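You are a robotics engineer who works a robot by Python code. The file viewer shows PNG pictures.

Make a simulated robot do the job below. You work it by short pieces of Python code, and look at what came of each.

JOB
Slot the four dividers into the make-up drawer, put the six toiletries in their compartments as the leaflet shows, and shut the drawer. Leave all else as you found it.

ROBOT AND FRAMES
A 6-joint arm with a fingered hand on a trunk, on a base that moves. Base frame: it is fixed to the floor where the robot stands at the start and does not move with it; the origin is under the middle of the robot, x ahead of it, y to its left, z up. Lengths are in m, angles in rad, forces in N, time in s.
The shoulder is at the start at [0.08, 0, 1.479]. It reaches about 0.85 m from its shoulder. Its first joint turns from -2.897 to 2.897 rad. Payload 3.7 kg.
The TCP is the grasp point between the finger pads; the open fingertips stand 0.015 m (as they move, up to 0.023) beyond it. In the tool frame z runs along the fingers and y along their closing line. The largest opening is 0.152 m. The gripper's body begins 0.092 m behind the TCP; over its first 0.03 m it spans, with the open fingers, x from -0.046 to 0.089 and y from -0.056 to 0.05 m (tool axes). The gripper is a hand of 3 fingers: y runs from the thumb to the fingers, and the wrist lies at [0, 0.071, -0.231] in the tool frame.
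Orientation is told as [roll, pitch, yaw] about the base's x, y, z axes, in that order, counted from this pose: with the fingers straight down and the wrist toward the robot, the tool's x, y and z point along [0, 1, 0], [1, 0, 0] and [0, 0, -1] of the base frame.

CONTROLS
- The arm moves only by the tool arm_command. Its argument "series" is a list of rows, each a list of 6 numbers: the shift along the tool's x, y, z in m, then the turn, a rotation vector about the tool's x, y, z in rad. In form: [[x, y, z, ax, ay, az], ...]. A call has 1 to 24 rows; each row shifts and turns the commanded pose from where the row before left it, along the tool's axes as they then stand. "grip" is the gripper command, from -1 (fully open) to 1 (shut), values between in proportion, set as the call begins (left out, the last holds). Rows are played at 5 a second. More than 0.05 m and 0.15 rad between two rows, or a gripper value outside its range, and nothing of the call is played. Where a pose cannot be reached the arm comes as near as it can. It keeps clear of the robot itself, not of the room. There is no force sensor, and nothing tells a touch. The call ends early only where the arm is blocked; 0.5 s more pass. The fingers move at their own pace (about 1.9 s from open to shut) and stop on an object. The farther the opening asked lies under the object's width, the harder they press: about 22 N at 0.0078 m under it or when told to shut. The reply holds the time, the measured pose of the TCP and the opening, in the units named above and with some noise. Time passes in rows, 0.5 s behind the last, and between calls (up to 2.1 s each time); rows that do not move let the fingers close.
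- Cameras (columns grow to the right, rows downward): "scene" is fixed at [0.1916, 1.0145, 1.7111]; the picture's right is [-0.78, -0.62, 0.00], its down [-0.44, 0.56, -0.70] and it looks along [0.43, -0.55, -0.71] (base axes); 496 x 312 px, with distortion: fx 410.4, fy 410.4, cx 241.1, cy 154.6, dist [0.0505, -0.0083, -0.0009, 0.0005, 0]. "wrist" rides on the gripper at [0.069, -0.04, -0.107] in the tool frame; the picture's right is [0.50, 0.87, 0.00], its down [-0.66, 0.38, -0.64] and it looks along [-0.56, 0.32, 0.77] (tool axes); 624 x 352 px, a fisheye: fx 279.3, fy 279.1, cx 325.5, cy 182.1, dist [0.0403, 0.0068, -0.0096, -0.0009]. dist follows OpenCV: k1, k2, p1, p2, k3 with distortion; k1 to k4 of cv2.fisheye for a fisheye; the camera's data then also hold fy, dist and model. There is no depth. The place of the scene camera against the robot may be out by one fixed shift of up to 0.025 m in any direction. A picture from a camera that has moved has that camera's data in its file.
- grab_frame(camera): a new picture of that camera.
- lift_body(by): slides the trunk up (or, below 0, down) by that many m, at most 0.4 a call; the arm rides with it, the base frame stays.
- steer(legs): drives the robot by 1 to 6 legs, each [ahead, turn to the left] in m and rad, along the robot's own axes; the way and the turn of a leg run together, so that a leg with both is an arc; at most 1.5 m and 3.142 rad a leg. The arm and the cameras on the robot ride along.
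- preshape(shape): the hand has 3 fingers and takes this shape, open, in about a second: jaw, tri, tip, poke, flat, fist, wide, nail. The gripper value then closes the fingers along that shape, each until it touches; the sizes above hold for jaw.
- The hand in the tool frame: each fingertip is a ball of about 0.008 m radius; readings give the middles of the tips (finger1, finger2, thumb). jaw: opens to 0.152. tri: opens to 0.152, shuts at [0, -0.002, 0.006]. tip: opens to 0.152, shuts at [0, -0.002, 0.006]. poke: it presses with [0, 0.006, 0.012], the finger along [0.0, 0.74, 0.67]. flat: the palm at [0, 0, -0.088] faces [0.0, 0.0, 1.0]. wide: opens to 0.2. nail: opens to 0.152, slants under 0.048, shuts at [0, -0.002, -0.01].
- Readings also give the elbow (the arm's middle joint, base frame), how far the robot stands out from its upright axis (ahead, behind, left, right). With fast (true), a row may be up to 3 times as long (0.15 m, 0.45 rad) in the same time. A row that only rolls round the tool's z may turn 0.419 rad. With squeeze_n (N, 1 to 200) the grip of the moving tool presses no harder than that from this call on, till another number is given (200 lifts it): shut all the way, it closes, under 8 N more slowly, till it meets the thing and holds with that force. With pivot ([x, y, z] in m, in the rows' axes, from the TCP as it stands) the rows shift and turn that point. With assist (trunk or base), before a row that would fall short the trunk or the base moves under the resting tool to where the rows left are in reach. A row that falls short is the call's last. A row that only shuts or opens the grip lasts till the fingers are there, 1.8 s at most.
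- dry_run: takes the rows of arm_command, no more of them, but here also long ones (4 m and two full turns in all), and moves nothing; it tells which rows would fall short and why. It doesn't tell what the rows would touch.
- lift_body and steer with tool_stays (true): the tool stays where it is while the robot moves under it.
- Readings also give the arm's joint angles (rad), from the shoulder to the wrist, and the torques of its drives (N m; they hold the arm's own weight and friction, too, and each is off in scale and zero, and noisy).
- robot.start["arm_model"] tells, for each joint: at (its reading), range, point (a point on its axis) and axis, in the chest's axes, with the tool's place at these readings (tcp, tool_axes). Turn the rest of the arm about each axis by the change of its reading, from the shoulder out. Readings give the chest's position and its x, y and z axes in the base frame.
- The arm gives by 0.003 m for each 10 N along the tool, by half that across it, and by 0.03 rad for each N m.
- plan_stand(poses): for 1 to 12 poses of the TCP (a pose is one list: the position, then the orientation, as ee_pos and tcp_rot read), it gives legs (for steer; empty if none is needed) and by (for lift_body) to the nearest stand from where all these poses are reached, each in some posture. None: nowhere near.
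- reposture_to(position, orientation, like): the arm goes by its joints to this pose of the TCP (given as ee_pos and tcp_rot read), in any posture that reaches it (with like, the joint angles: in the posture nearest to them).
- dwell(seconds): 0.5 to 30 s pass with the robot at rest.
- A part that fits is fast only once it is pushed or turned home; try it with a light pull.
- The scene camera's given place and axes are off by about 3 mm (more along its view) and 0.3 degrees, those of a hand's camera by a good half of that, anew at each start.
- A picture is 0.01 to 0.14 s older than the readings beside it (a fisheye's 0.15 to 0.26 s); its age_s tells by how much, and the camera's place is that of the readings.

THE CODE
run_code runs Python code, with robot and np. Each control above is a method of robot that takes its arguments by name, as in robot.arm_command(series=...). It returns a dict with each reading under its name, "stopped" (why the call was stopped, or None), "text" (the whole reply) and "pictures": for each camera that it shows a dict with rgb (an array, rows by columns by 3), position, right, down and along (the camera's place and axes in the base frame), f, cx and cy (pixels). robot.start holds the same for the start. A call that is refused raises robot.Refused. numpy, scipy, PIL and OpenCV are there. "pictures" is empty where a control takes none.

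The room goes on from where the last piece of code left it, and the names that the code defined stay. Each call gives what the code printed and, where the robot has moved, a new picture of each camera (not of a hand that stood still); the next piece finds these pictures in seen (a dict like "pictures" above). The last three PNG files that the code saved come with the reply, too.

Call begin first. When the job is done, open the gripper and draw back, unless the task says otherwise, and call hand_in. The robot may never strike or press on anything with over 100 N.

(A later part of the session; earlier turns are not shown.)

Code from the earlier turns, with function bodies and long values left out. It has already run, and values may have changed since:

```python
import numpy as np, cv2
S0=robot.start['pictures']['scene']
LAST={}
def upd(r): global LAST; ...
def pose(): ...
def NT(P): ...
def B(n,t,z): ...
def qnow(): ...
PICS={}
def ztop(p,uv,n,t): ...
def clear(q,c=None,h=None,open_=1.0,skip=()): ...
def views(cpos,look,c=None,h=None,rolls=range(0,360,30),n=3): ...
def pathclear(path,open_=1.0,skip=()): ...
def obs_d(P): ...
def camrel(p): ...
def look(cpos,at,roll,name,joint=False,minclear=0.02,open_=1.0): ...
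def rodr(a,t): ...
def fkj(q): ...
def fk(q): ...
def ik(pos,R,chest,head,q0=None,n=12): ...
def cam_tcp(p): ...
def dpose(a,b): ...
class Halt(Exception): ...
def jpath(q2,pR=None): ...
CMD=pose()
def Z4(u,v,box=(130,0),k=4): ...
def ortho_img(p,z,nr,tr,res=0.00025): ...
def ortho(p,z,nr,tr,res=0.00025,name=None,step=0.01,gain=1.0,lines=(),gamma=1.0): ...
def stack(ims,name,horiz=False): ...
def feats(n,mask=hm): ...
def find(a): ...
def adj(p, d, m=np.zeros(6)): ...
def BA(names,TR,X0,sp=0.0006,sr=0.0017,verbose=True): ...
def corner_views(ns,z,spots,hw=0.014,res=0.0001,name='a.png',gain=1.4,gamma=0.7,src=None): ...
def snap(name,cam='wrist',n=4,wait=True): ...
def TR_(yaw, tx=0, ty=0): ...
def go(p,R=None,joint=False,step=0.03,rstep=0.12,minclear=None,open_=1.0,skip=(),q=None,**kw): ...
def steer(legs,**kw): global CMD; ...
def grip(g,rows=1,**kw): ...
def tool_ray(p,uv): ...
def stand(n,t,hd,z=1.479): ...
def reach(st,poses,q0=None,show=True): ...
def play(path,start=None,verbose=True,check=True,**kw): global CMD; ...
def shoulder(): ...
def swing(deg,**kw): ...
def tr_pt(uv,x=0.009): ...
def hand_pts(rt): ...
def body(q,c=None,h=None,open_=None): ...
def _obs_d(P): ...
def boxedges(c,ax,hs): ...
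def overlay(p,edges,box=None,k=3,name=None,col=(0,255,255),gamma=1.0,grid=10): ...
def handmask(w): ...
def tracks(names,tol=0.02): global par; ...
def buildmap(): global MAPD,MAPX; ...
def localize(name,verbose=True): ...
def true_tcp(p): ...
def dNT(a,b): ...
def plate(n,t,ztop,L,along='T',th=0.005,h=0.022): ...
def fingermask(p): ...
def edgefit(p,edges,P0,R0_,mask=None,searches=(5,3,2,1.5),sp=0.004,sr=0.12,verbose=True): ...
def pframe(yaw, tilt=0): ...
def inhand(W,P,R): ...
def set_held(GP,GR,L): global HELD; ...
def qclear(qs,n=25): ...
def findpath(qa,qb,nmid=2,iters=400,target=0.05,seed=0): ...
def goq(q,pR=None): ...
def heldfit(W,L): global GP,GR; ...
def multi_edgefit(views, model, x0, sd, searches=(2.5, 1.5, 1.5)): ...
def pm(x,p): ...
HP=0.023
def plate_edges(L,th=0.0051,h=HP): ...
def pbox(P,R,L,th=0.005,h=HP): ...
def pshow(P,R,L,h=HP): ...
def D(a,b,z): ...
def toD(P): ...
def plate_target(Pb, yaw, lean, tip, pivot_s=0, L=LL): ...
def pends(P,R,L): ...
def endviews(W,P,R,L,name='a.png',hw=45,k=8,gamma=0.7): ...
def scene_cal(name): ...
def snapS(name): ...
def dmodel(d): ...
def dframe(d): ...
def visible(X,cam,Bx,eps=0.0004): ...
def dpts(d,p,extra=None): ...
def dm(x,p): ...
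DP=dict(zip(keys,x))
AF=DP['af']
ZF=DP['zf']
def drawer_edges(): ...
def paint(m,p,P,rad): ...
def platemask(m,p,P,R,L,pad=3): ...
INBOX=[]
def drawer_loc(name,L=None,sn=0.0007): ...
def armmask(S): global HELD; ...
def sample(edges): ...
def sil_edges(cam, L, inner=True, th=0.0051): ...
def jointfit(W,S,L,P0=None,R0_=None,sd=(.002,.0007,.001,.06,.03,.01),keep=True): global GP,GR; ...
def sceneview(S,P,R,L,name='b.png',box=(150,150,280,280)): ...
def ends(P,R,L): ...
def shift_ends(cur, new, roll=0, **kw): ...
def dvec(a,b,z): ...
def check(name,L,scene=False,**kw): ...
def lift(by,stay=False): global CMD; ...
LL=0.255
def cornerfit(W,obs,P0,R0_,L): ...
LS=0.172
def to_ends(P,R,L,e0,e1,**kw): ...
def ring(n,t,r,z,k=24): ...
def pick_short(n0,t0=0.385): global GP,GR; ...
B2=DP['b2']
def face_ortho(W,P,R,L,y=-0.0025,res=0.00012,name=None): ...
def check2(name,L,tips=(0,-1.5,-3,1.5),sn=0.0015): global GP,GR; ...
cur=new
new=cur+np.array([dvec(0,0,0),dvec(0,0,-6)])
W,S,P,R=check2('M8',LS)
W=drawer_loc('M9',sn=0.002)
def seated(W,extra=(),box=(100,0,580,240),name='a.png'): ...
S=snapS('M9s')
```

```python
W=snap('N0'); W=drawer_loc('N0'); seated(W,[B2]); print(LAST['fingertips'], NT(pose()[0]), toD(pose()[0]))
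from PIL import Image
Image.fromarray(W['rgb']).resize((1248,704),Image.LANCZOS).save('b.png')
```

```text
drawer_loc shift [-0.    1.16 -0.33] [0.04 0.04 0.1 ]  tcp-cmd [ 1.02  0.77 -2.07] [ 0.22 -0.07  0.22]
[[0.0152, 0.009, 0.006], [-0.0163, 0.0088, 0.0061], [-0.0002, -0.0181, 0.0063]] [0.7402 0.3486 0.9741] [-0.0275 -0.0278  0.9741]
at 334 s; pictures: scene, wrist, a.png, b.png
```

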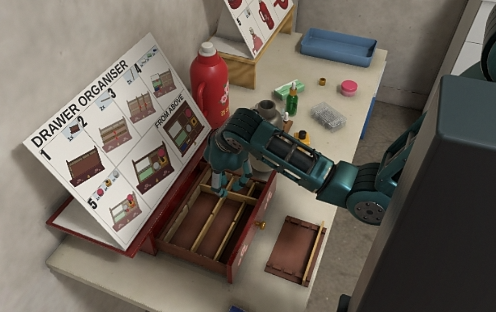

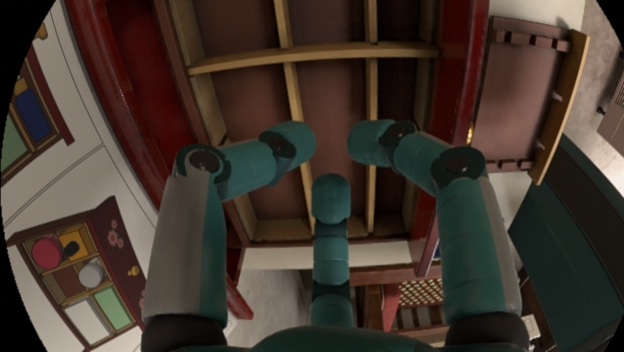

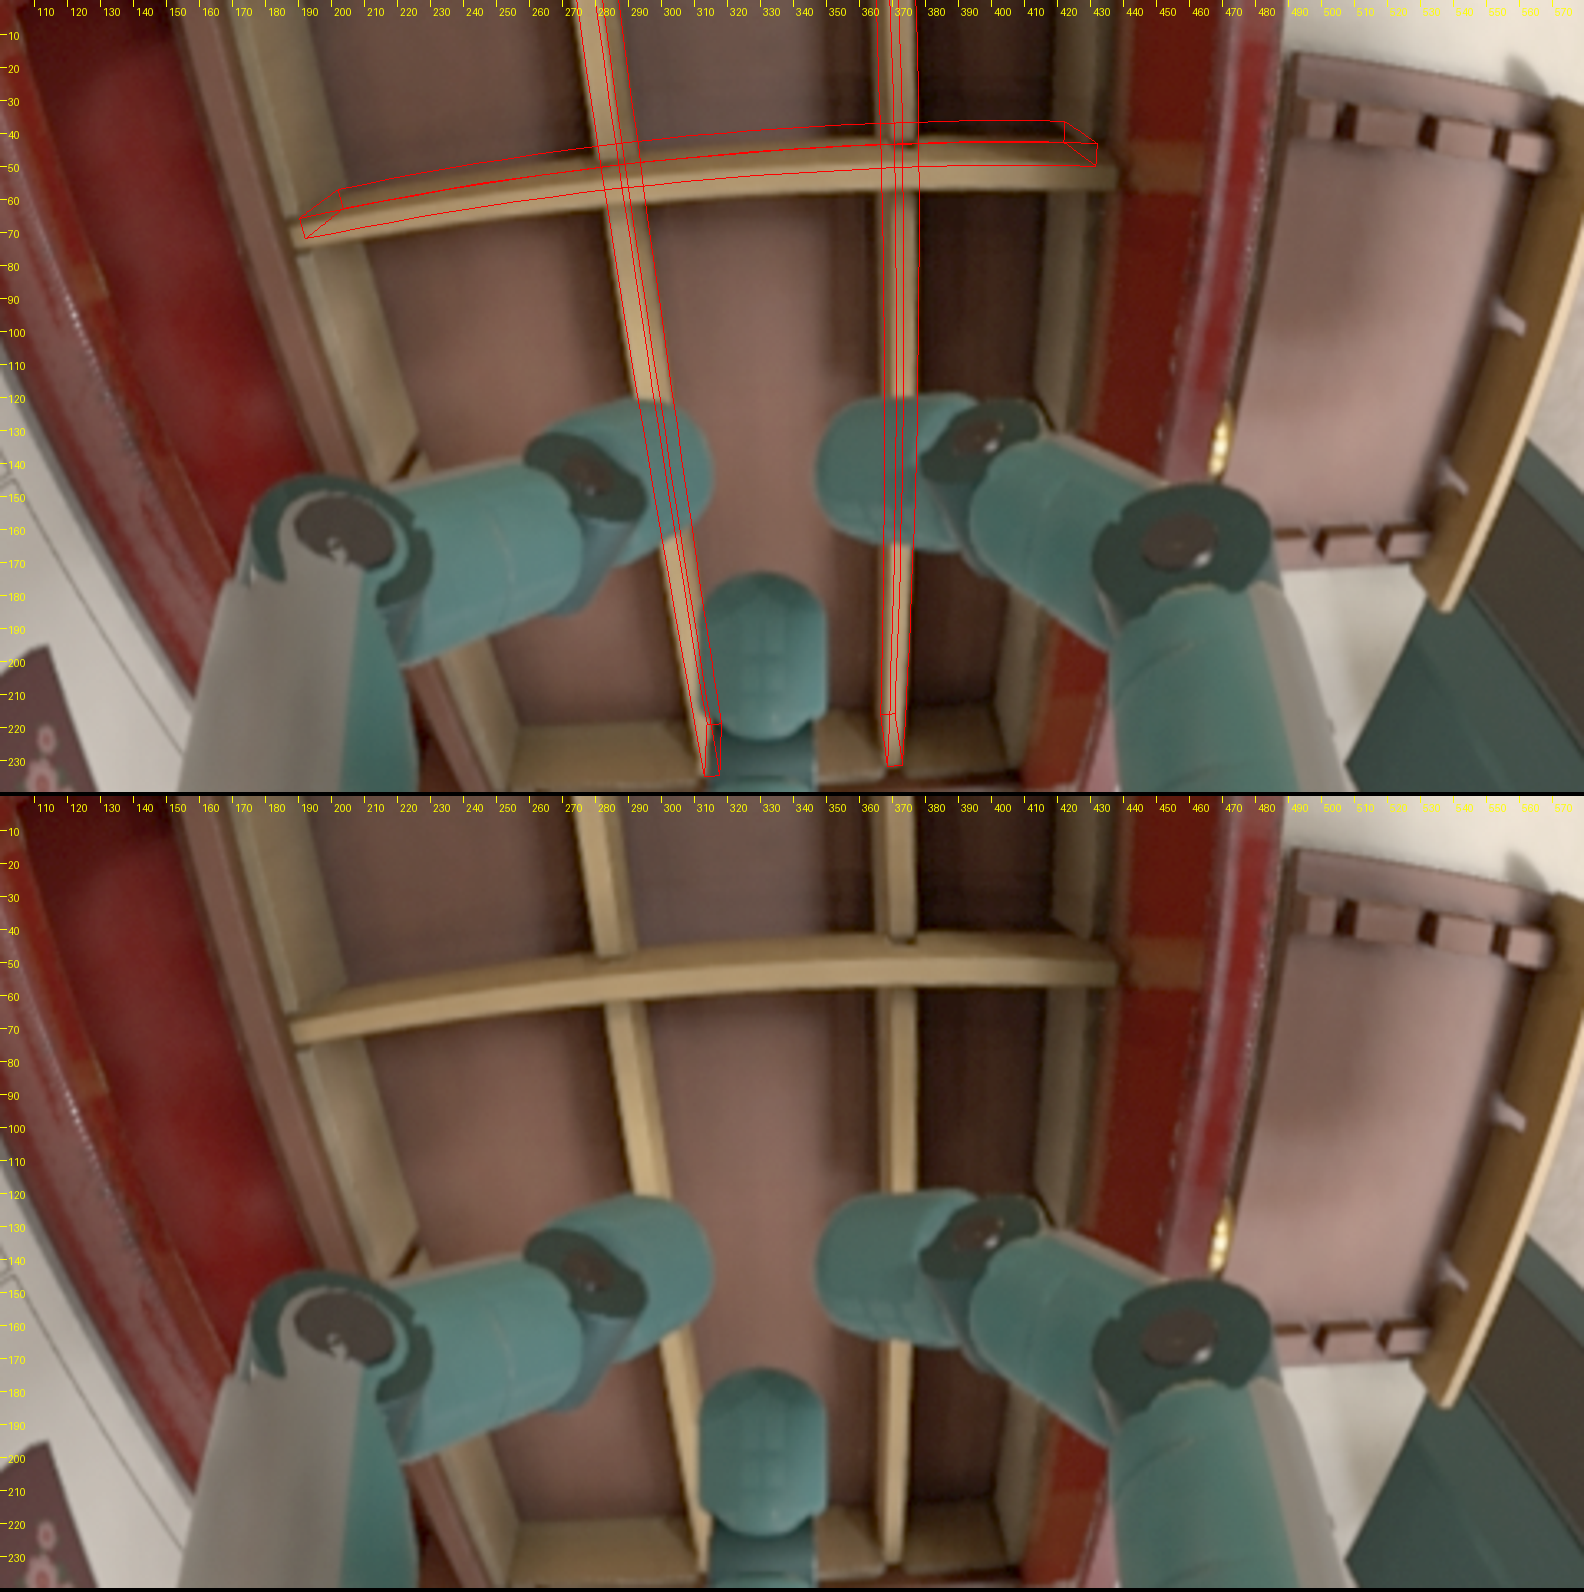

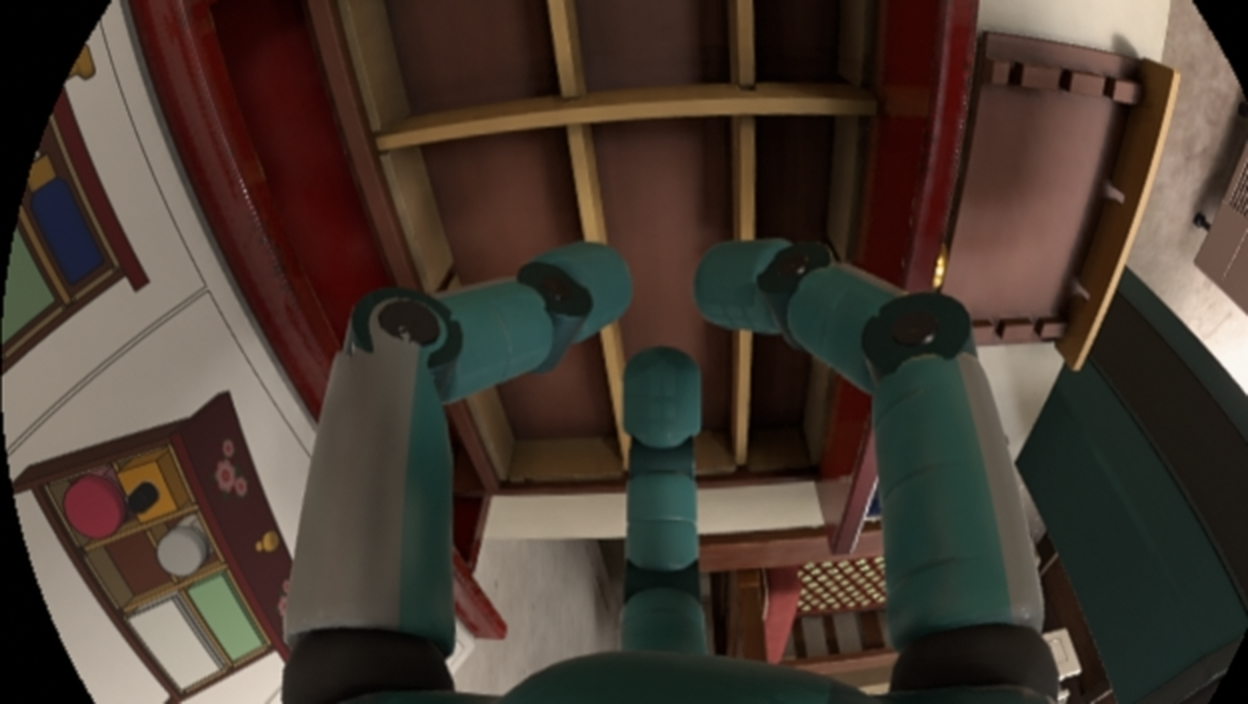

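```python
grip(1.0,squeeze_n=16)
go(D(-0.035,B2+0.004,0.94),TR_(150),minclear=0.0)
go(D(-0.035,B2+0.004,0.920),step=0.008)
W=snap('N1'); W=drawer_loc('N1'); print(toD(true_tcp(W)[0]),LAST['joint torques'])
seated(W,[B2],box=(60,40,600,280))
```

```text
grip 1.0 w 0.0001 [[0.0057, 0.004, 0.0066], [-0.0069, 0.004, 0.006], [0.0001, -0.0061, 0.007]] None
t 336.2 NT [730.5 317.  938.6] w 0.0001 q [-1.39  0.17  0.    1.62 -0.26 -1.14 -2.74] errNT [-2.1 -1.4 -1.4] [ 0.08  0.02 -0.27]
t 337.2 NT [731.2 317.4 918.2] w 0.0001 q [-1.39  0.17  0.    1.54 -0.27 -1.07 -2.71] errNT [-1.3 -1.  -1.8] [ 0.05 -0.03 -0.27]
drawer_loc shift [ 0.14  0.03 -0.45] [-0.05 -0.05  0.01]  tcp-cmd [-0.35 -0.1  -1.44] [ 0.12 -0.1  -0.27]
[-0.0353 -0.0581  0.9186] [0.26, 8.34, 0.71, 5.56, -0.3, 0.52, -0.02]
at 338 s; pictures: scene, wrist, a.png
```

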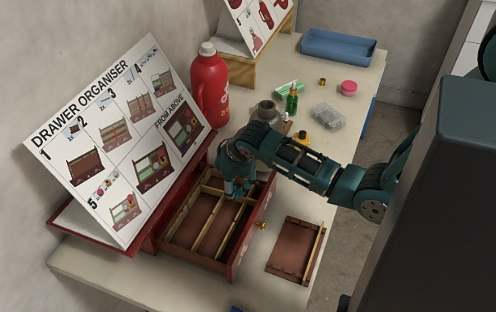

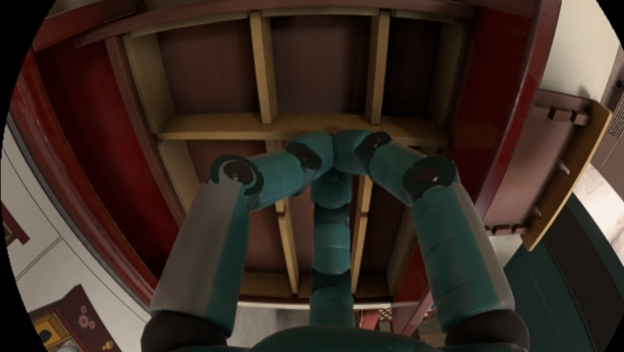

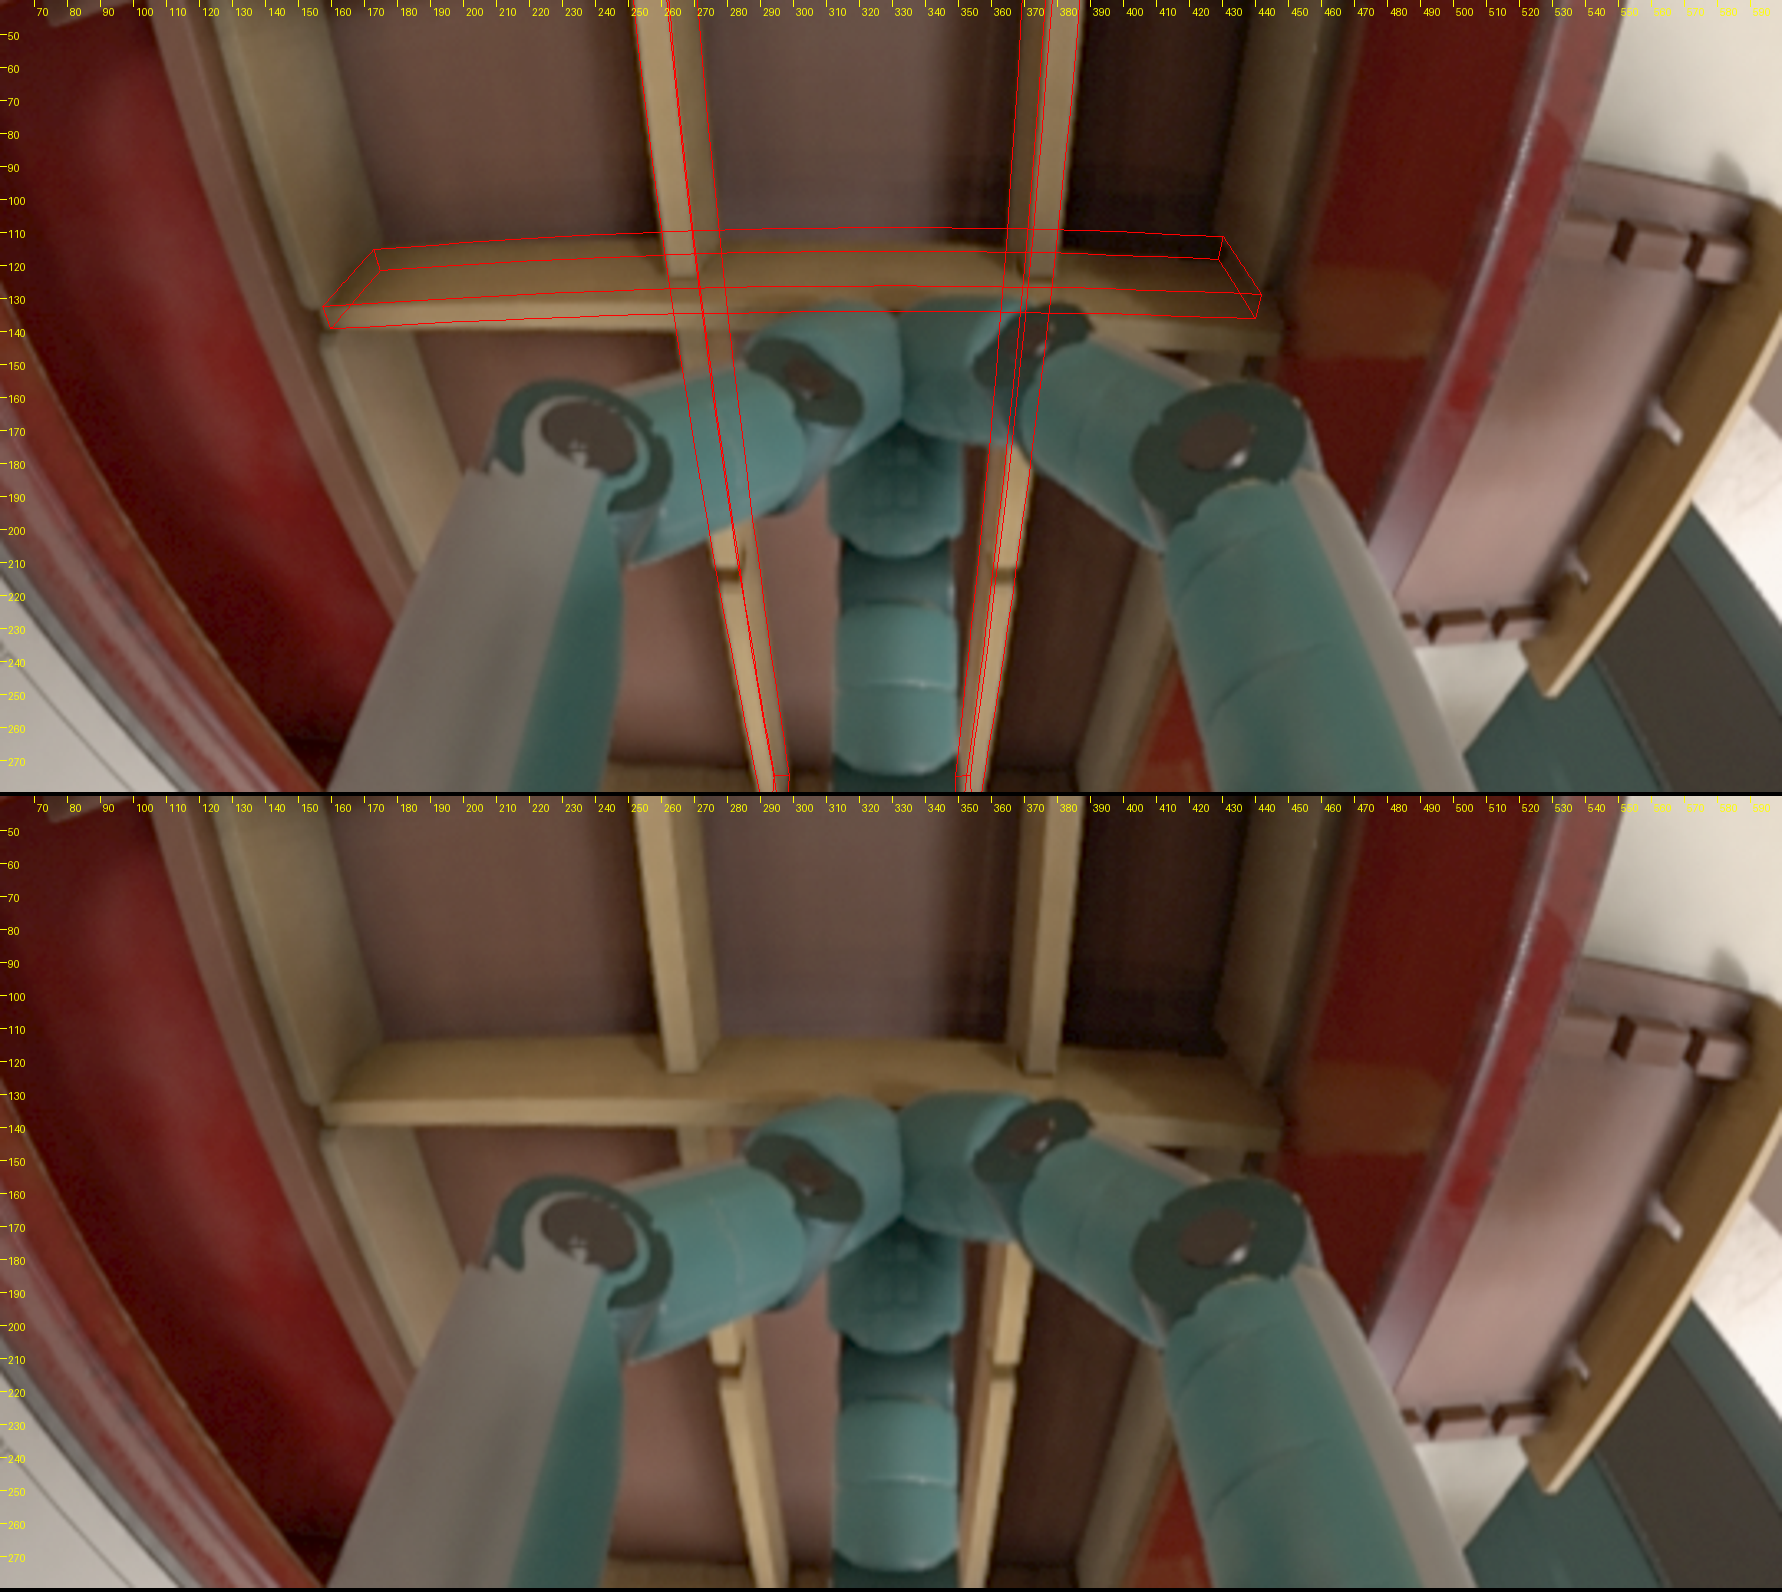

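```python
W=PICS['N1']; W0=PICS['N0']
E=drawer_edges()
stack([overlay(W,E,(370,90,490,180),10,gamma=0.5),overlay(W,[],(370,90,490,180),10,gamma=0.5)],'a.png')
stack([overlay(W0,E,(370,15,490,85),10,gamma=0.5),overlay(W0,[],(370,15,490,85),10,gamma=0.5)],'b.png')
print(DP)
```

```text
{'n': np.float64(0.7678317181719209), 't': np.float64(0.37623161671442906), 'yaw': 0.0, 'wi': np.float64(0.1292762673813201), 'wt': np.float64(0.005334994971708823), 'zw': np.float64(0.8985578395382635), 'lt': np.float64(0.004394377693829537), 'zl': np.float64(0.8925047022753914), 'zf': np.float64(0.8659613364236513), 'sw': np.float64(0.002273223305111104), 'af': np.float64(-0.05974366168692807), 'ab': np.float64(0.07322034550043155), 'bt': np.float64(0.008015144789960411), 'afr': np.float64(-0.10195779809242779), 'b1': np.float64(0.007520394125728788), 'b2': np.float64(-0.062006115164318636), 'ft': np.float64(0.011540172988077493), 'fw': np.float64(0.14728968763489209), 'fz': np.float64(0.9379041964947414)}
at 338 s; pictures: a.png, b.png
```

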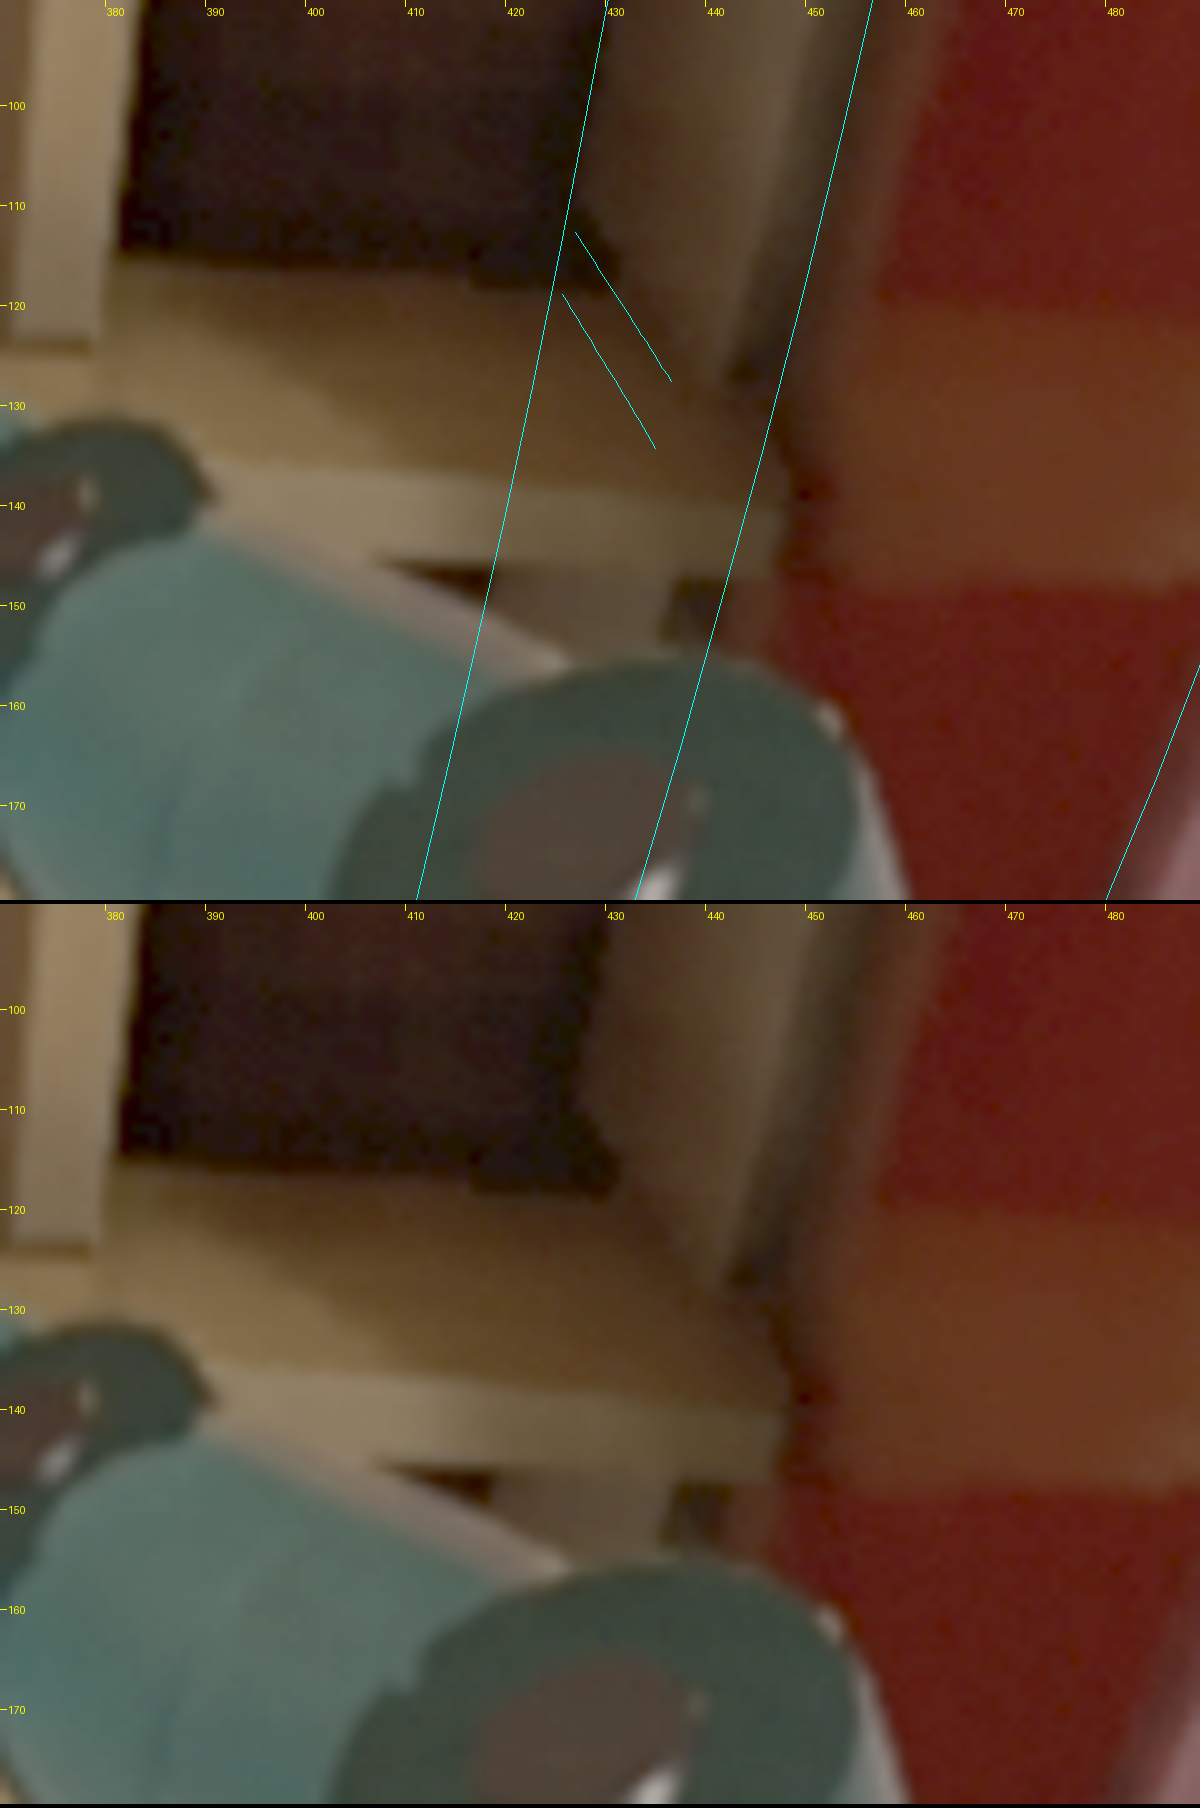

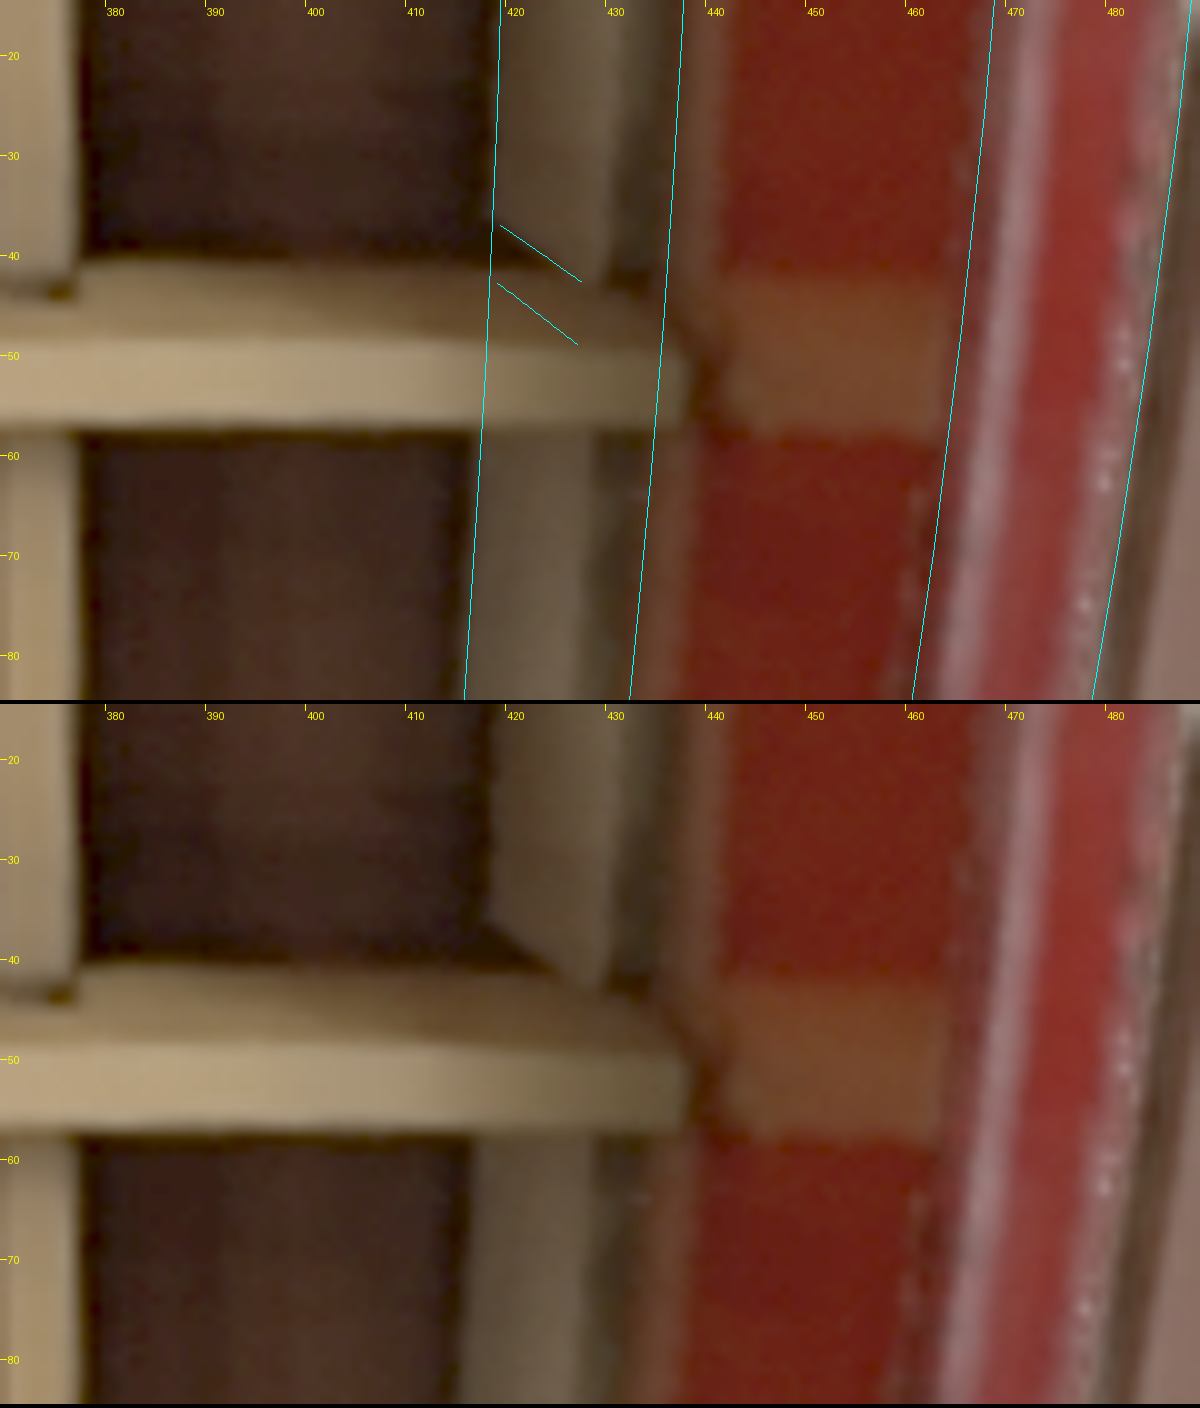

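```python
go(D(-0.042,B2+0.004,0.916),step=0.005)
print(LAST['joint torques'])
for z in (0.911,0.908,0.906):
    go(D(-0.042,B2+0.004,z),step=0.0015); print(z,LAST['joint torques'],LAST['fingertips'])
W=snap('N2'); W=drawer_loc('N2'); print(toD(true_tcp(W)[0]),LAST['joint torques'])
seated(W,[B2],box=(60,40,600,280))
```

```text
t 338.5 NT [726.  317.9 914.7] w 0.0001 q [-1.39  0.15  0.    1.56 -0.27 -1.06 -2.71] errNT [ 0.5 -0.5 -1.3] [ 0.15 -0.09 -0.27]
[0.65, 8.07, 0.52, 5.34, -0.33, 0.53, -0.01]
t 339.6 NT [727.1 316.8 910. ] w 0.0001 q [-1.39  0.15  0.    1.54 -0.27 -1.04 -2.71] errNT [ 1.6 -1.7 -1. ] [ 0.05 -0.03 -0.27]
0.911 [0.22, 8.15, 0.69, 5.25, -0.36, 0.6, 0.0] [[0.0063, 0.0029, 0.0058], [-0.0058, 0.0041, 0.0066], [0.0001, -0.0061, 0.007]]
t 340.3 NT [726.  318.9 906.4] w 0.0001 q [-1.39  0.15  0.    1.52 -0.27 -1.03 -2.7 ] errNT [ 0.5  0.5 -1.6] [ 0.05 -0.03 -0.27]
0.908 [0.21, 8.55, 0.94, 5.01, -0.35, 0.67, 0.04] [[0.0063, 0.0029, 0.0058], [-0.0058, 0.0041, 0.0066], [0.0001, -0.0061, 0.007]]
t 341.0 NT [725.7 318.6 905.9] w 0.0001 q [-1.39  0.15  0.    1.52 -0.27 -1.02 -2.7 ] errNT [ 0.2  0.1 -0.1] [ 0.21 -0.2  -0.33]
0.906 [-0.41, 7.8, 0.95, 4.37, -0.33, 0.43, 0.05] [[0.0063, 0.0029, 0.0058], [-0.0058, 0.0041, 0.0066], [0.0001, -0.0061, 0.007]]
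drawer_loc shift [-0.63 -0.41  0.25] [-0.16 -0.06  0.04]  tcp-cmd [ 0.72 -0.39 -0.66] [ 0.02 -0.13 -0.25]
[-0.0413 -0.0584  0.9053] [-0.06, 7.54, 0.87, 4.52, -0.16, 0.49, 0.06]
at 342 s; pictures: scene, wrist, a.png
```

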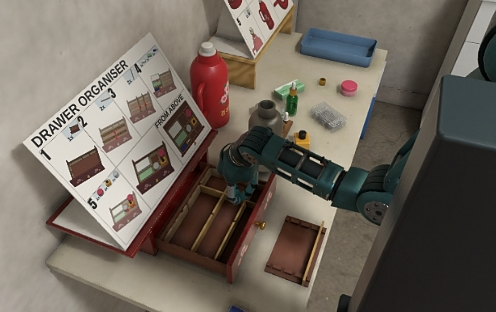

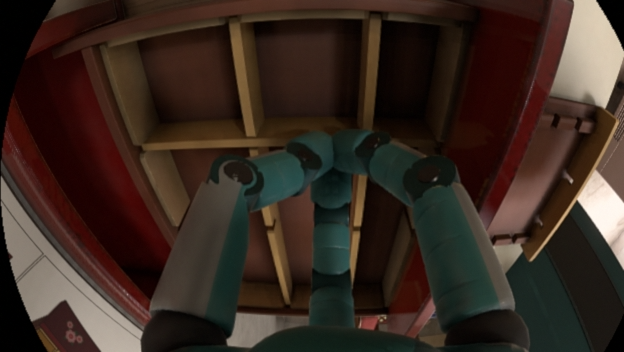

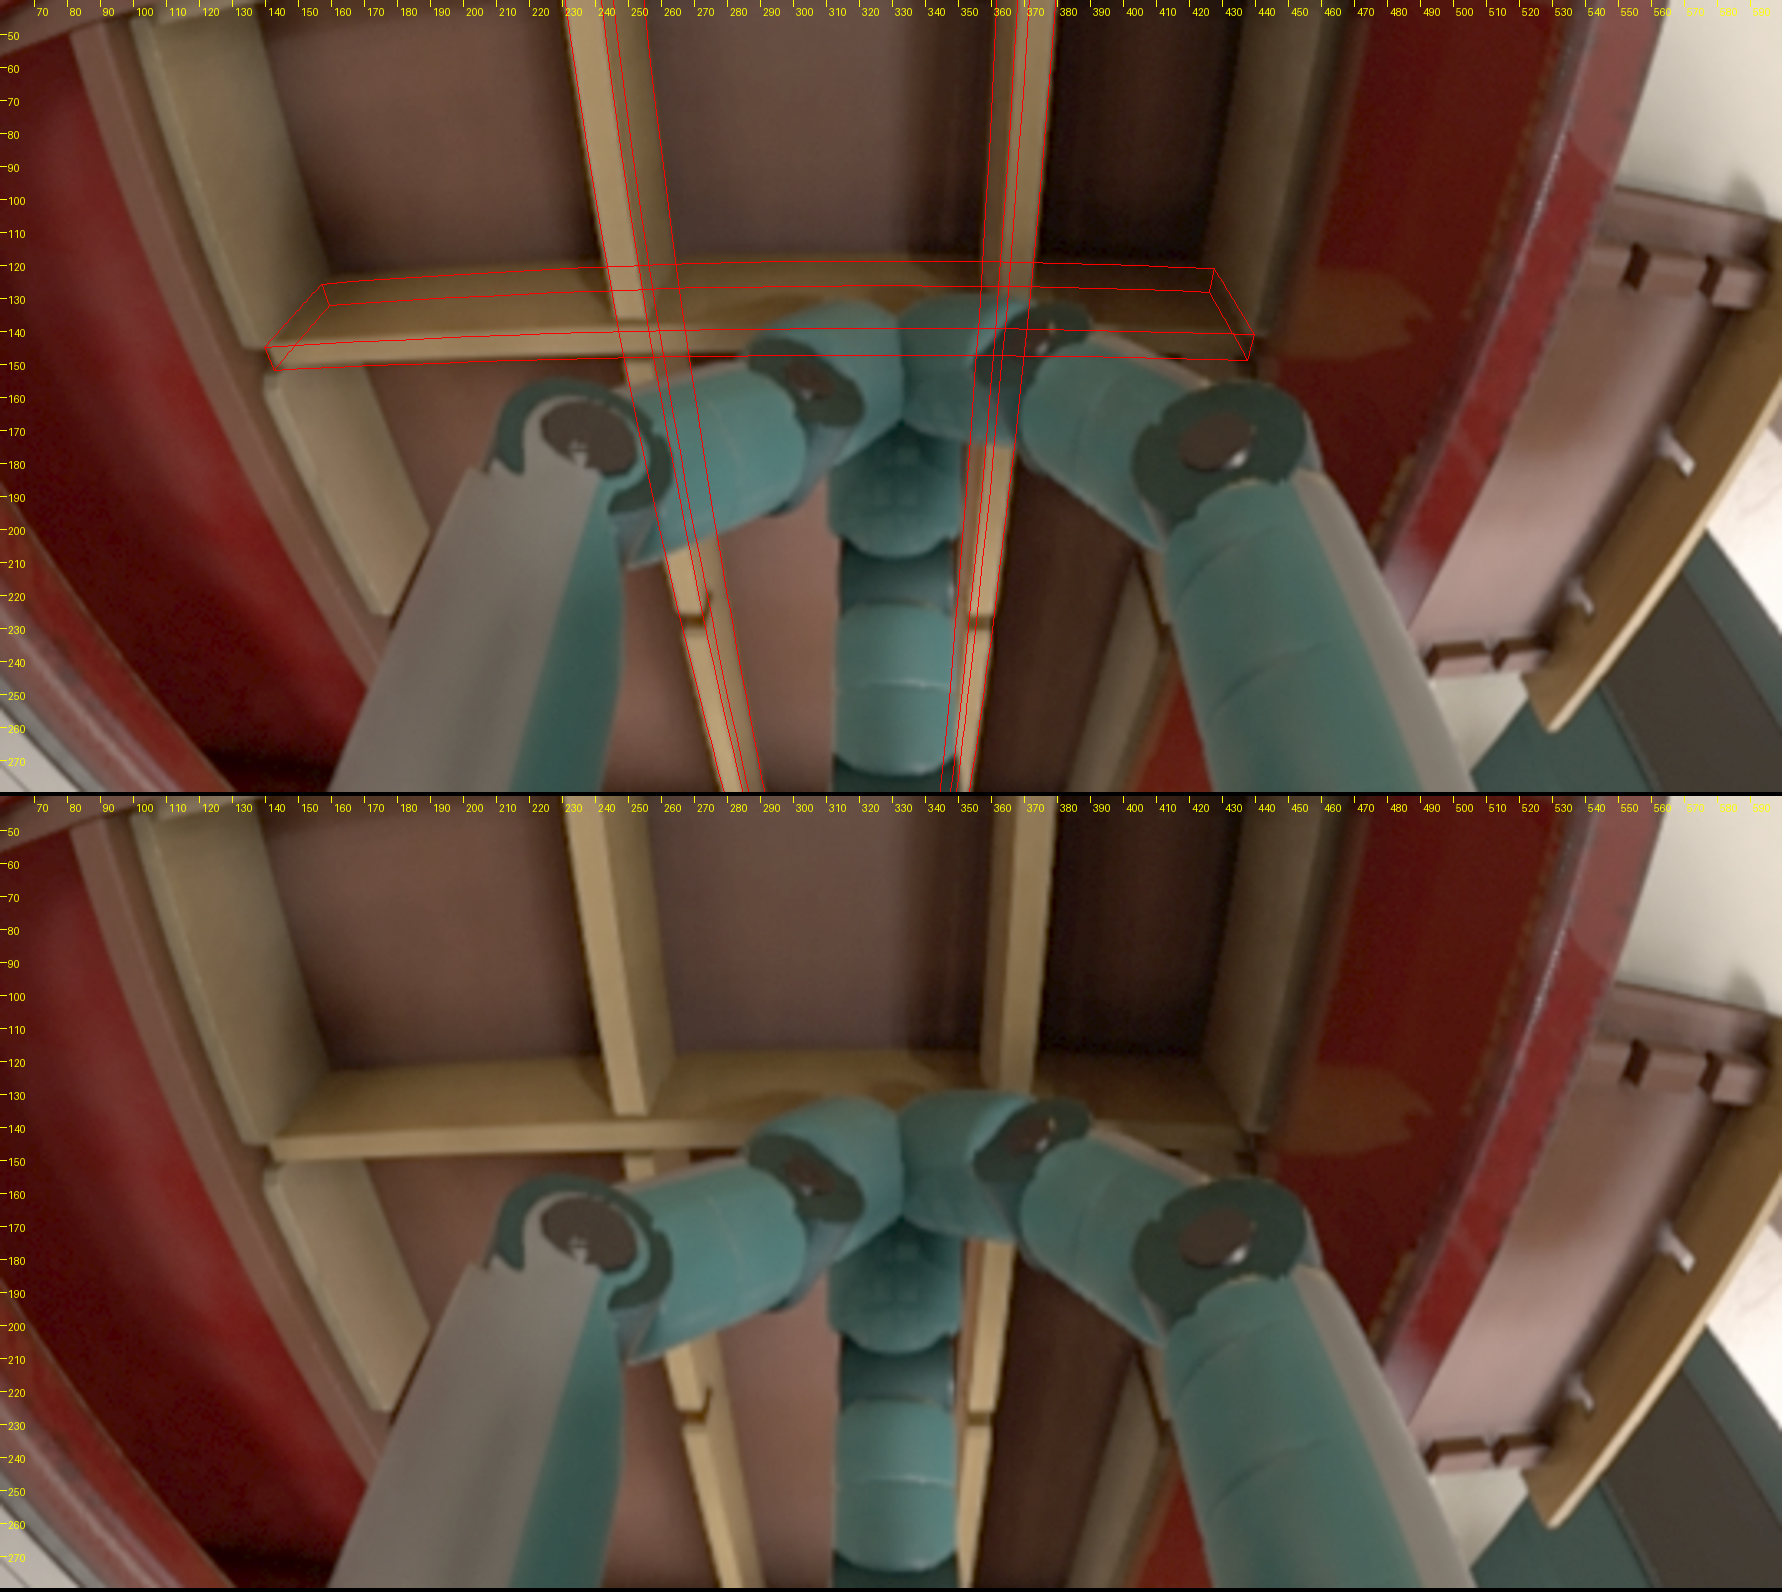

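```python
for z in (0.9045,0.903):
    go(D(-0.042,B2+0.004,z),step=0.001); print(z,LAST['joint torques'],LAST['fingertips'])
W=snap('N3'); W=drawer_loc('N3'); print(toD(true_tcp(W)[0]),LAST['joint torques'])
go(D(-0.042,B2+0.004,0.93),step=0.01)
go(D(-0.02,B2+0.03,0.935),step=0.02)
W2=snap('N4'); W2=drawer_loc('N4')
seated(W,[B2],box=(100,90,500,190),name='a.png'); seated(W2,[B2],box=(120,30,520,160),name='b.png')
```

```text
t 342.2 NT [726.1 318.  905.3] w 0.0001 q [-1.39  0.15  0.    1.52 -0.28 -1.02 -2.7 ] errNT [ 0.6 -0.5  0.8] [ 0.06 -0.23 -0.33]
0.9045 [-0.16, 6.1, 0.65, 2.43, -0.16, 0.41, 0.09] [[0.0063, 0.0029, 0.0058], [-0.0058, 0.0041, 0.0066], [0.0001, -0.0061, 0.007]]
t 342.7 NT [726.2 318.  905.2] w 0.0001 q [-1.39  0.15  0.    1.52 -0.28 -1.02 -2.7 ] errNT [ 0.7 -0.5  2.2] [ 0.06 -0.23 -0.33]
0.903 [-0.09, 5.81, 0.96, 2.13, -0.07, 0.43, 0.17] [[0.0063, 0.0029, 0.0058], [-0.0058, 0.0041, 0.0066], [0.0001, -0.0061, 0.007]]
drawer_loc shift [-0.66 -0.56 -0.05] [-0.1  -0.03  0.08]  tcp-cmd [ 0.78 -0.42  2.4 ] [-0.22 -0.27 -0.32]
[-0.0412 -0.0584  0.9054] [-0.31, 5.76, 1.05, 2.74, -0.05, 0.3, 0.1]
t 344.3 NT [724.3 319.2 928.6] w 0.0001 q [-1.39  0.15  0.    1.61 -0.26 -1.11 -2.73] errNT [-1.1  0.7 -1.4] [ 0.1  -0.06 -0.38]
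t 345.1 NT [749.3 344.7 933.2] w 0.0001 q [-1.47  0.21  0.    1.54 -0.31 -1.13 -2.65] errNT [ 1.7  0.4 -1.8] [ 0.18  0.09 -0.15]
drawer_loc shift [ 0.7  -1.19  0.9 ] [ 0.03 -0.07  0.15]  tcp-cmd [ 0.31 -1.36 -1.27] [ 0.2  -0.04 -0.18]
at 346 s; pictures: scene, wrist, a.png, b.png
```

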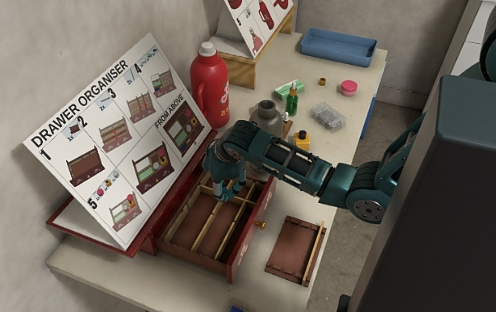

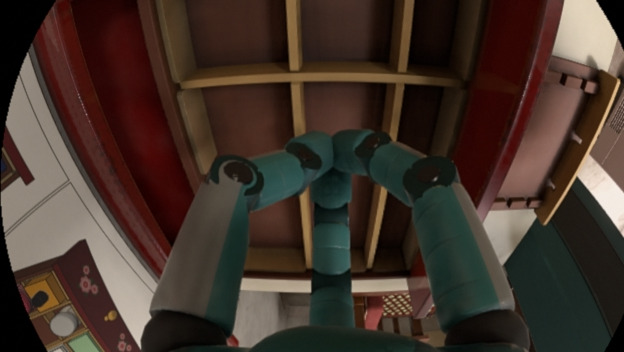

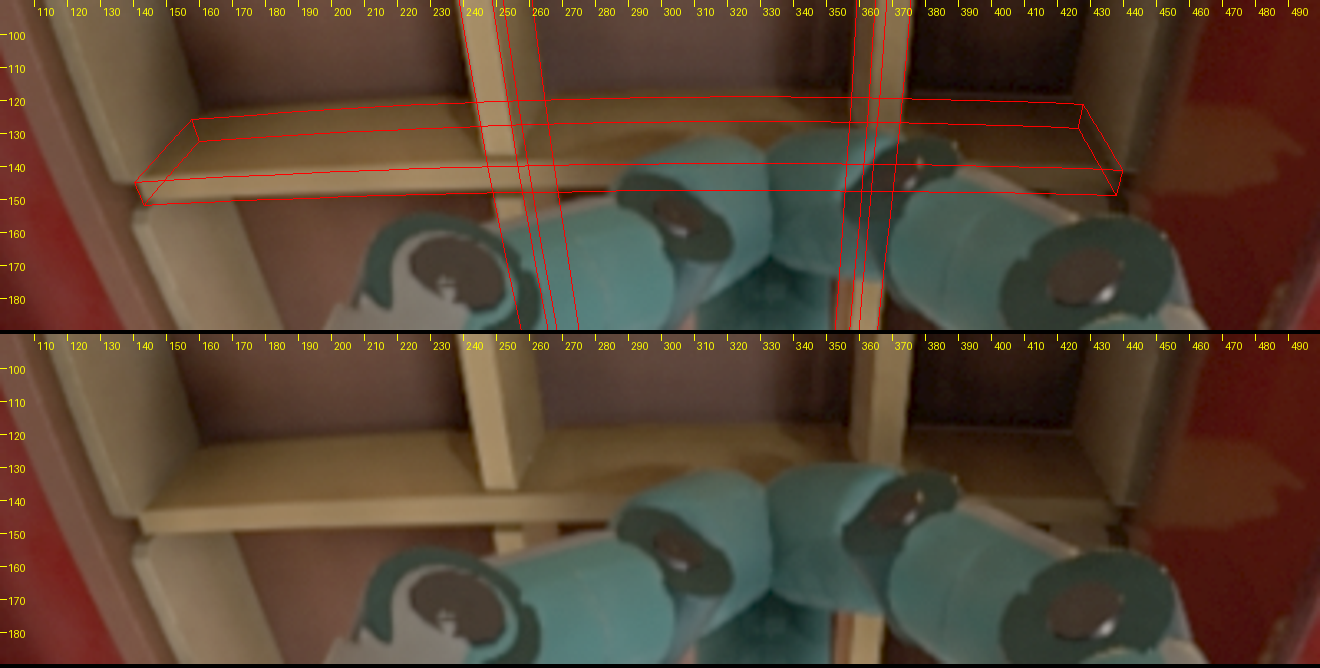

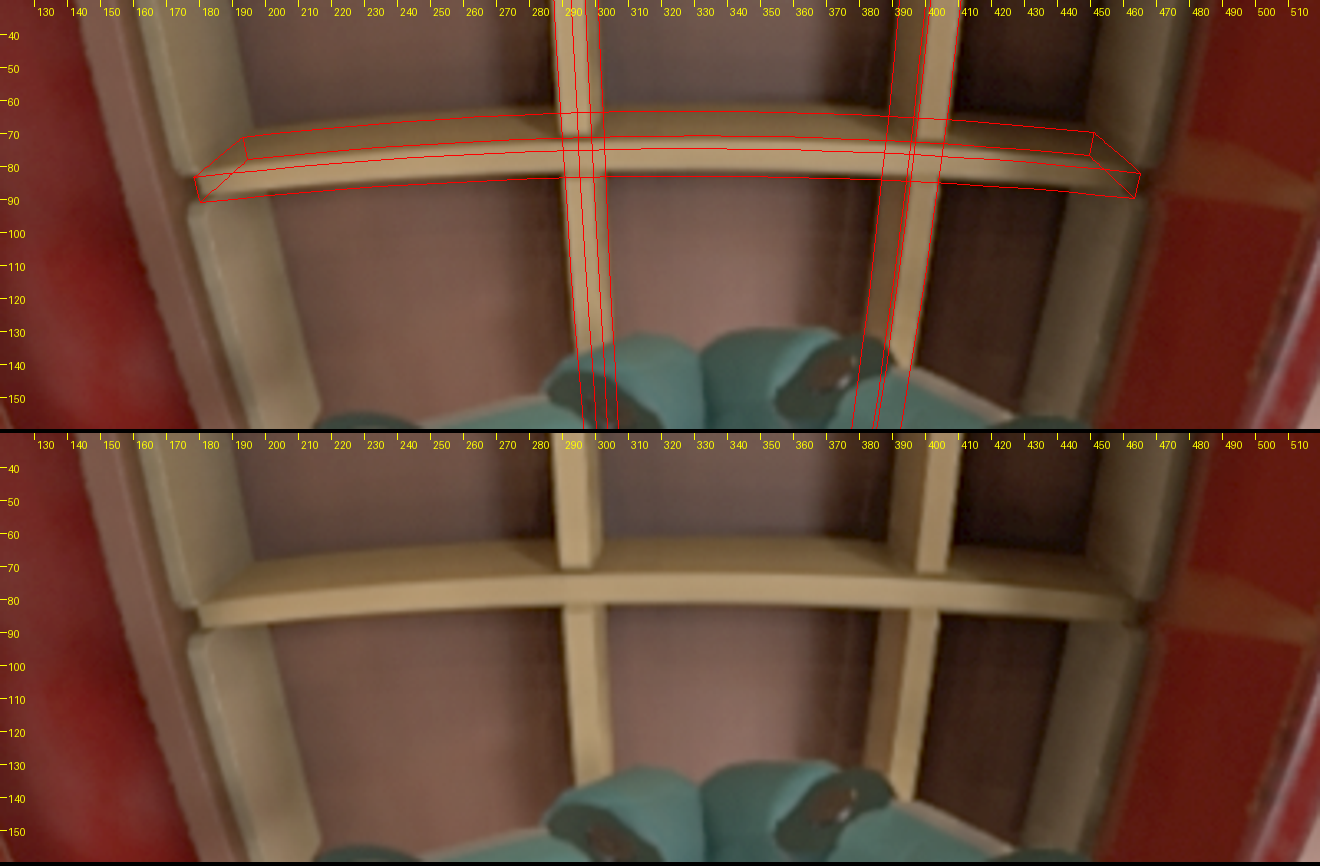

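```python
print(INBOX)
INBOX.append((-0.1003,0.0717,B2-0.002,B2+0.002,ZF,ZF+HP)) if isinstance(INBOX,list) else print(type(INBOX))
go(B(0.72,0.38,1.0),TR_(130),minclear=0.0)
grip(0.75)
steer([[-0.15,0]],tool_stays=True)
go(B(0.56,0.39,0.99),TR_(80),minclear=0.0,open_=0.2)
go(B(0.504,0.385,0.93),TR_(60),minclear=0.0,open_=0.2)
W=snap('O0'); W=localize('O0'); print(dNT(true_tcp(W),CMD))
P,R=edgefit(W,plate_edges(LS),B(0.5084,0.378,0.878),pframe(0,3),fingermask(W),sp=0.002,sr=0.05); pshow(P,R,LS)
stack([overlay(W,[e+((255,0,0),) for e in pbox(P,R,LS)],(100,40,580,220),3.3),overlay(W,[],(100,40,580,220),3.3)],'a.png')
```

```text
[(-0.0025, 0.0025, -0.128, 0.128, np.float64(0.8659613364236513), np.float64(0.8889613364236513)), (np.float64(-0.062243661686928076), np.float64(-0.05724366168692807), -0.128, 0.128, np.float64(0.8659613364236513), np.float64(0.8889613364236513)), (-0.101, 0.072, np.float64(-0.06450611516431863), np.float64(-0.05950611516431863), np.float64(0.8659613364236513), np.float64(0.8889613364236513))]
t 346.6 NT [719.1 379.6 998. ] w 0.0001 q [-1.62  0.2   0.    1.81 -0.55 -1.55 -2.31] errNT [-0.9 -0.4 -2. ] [-0.17 -0.43 -0.09]
grip 0.75 w 0.0193 [[0.0145, 0.0084, 0.0057], [-0.0146, 0.0095, 0.0054], [0.0, -0.0176, 0.0067]] None
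base NT [0.319 0.638] head(table) deg -88.8 chest [0.3145 0.6409 1.4778] tcp [0.7195 0.3799 0.9977]
[-1.22  0.27  0.    1.71 -0.35 -1.36 -2.63]
t 353.6 NT [559.9 390.  991.2] w 0.0192 q [-1.18 -0.02  0.    2.06 -0.7  -1.81 -2.01] errNT [-0.1  0.   1.2] [ 0.31 -0.23 -0.46]
t 355.2 NT [504.8 386.  930.8] w 0.0192 q [-1.09 -0.14  0.    1.94 -0.72 -1.79 -1.68] errNT [0.7 1.  0.8] [-0.06 -0.1   0.01]
loc O0 14 inl 5 shift [-0.39  0.63  0.  ] sig [0.43 0.38 0.32]
(array([2.71, 0.43, 0.21]), array([ 0.02, -0.04,  0.13]))
edgefit n 120 medres 0.09 inl 115
  top centre [508.65 377.46 878.3 ] bottom ends [508.85 463.51 855.48] [508.21 291.51 855.12] lean(far+) deg 0.29
at 356 s; pictures: scene, wrist, a.png
```

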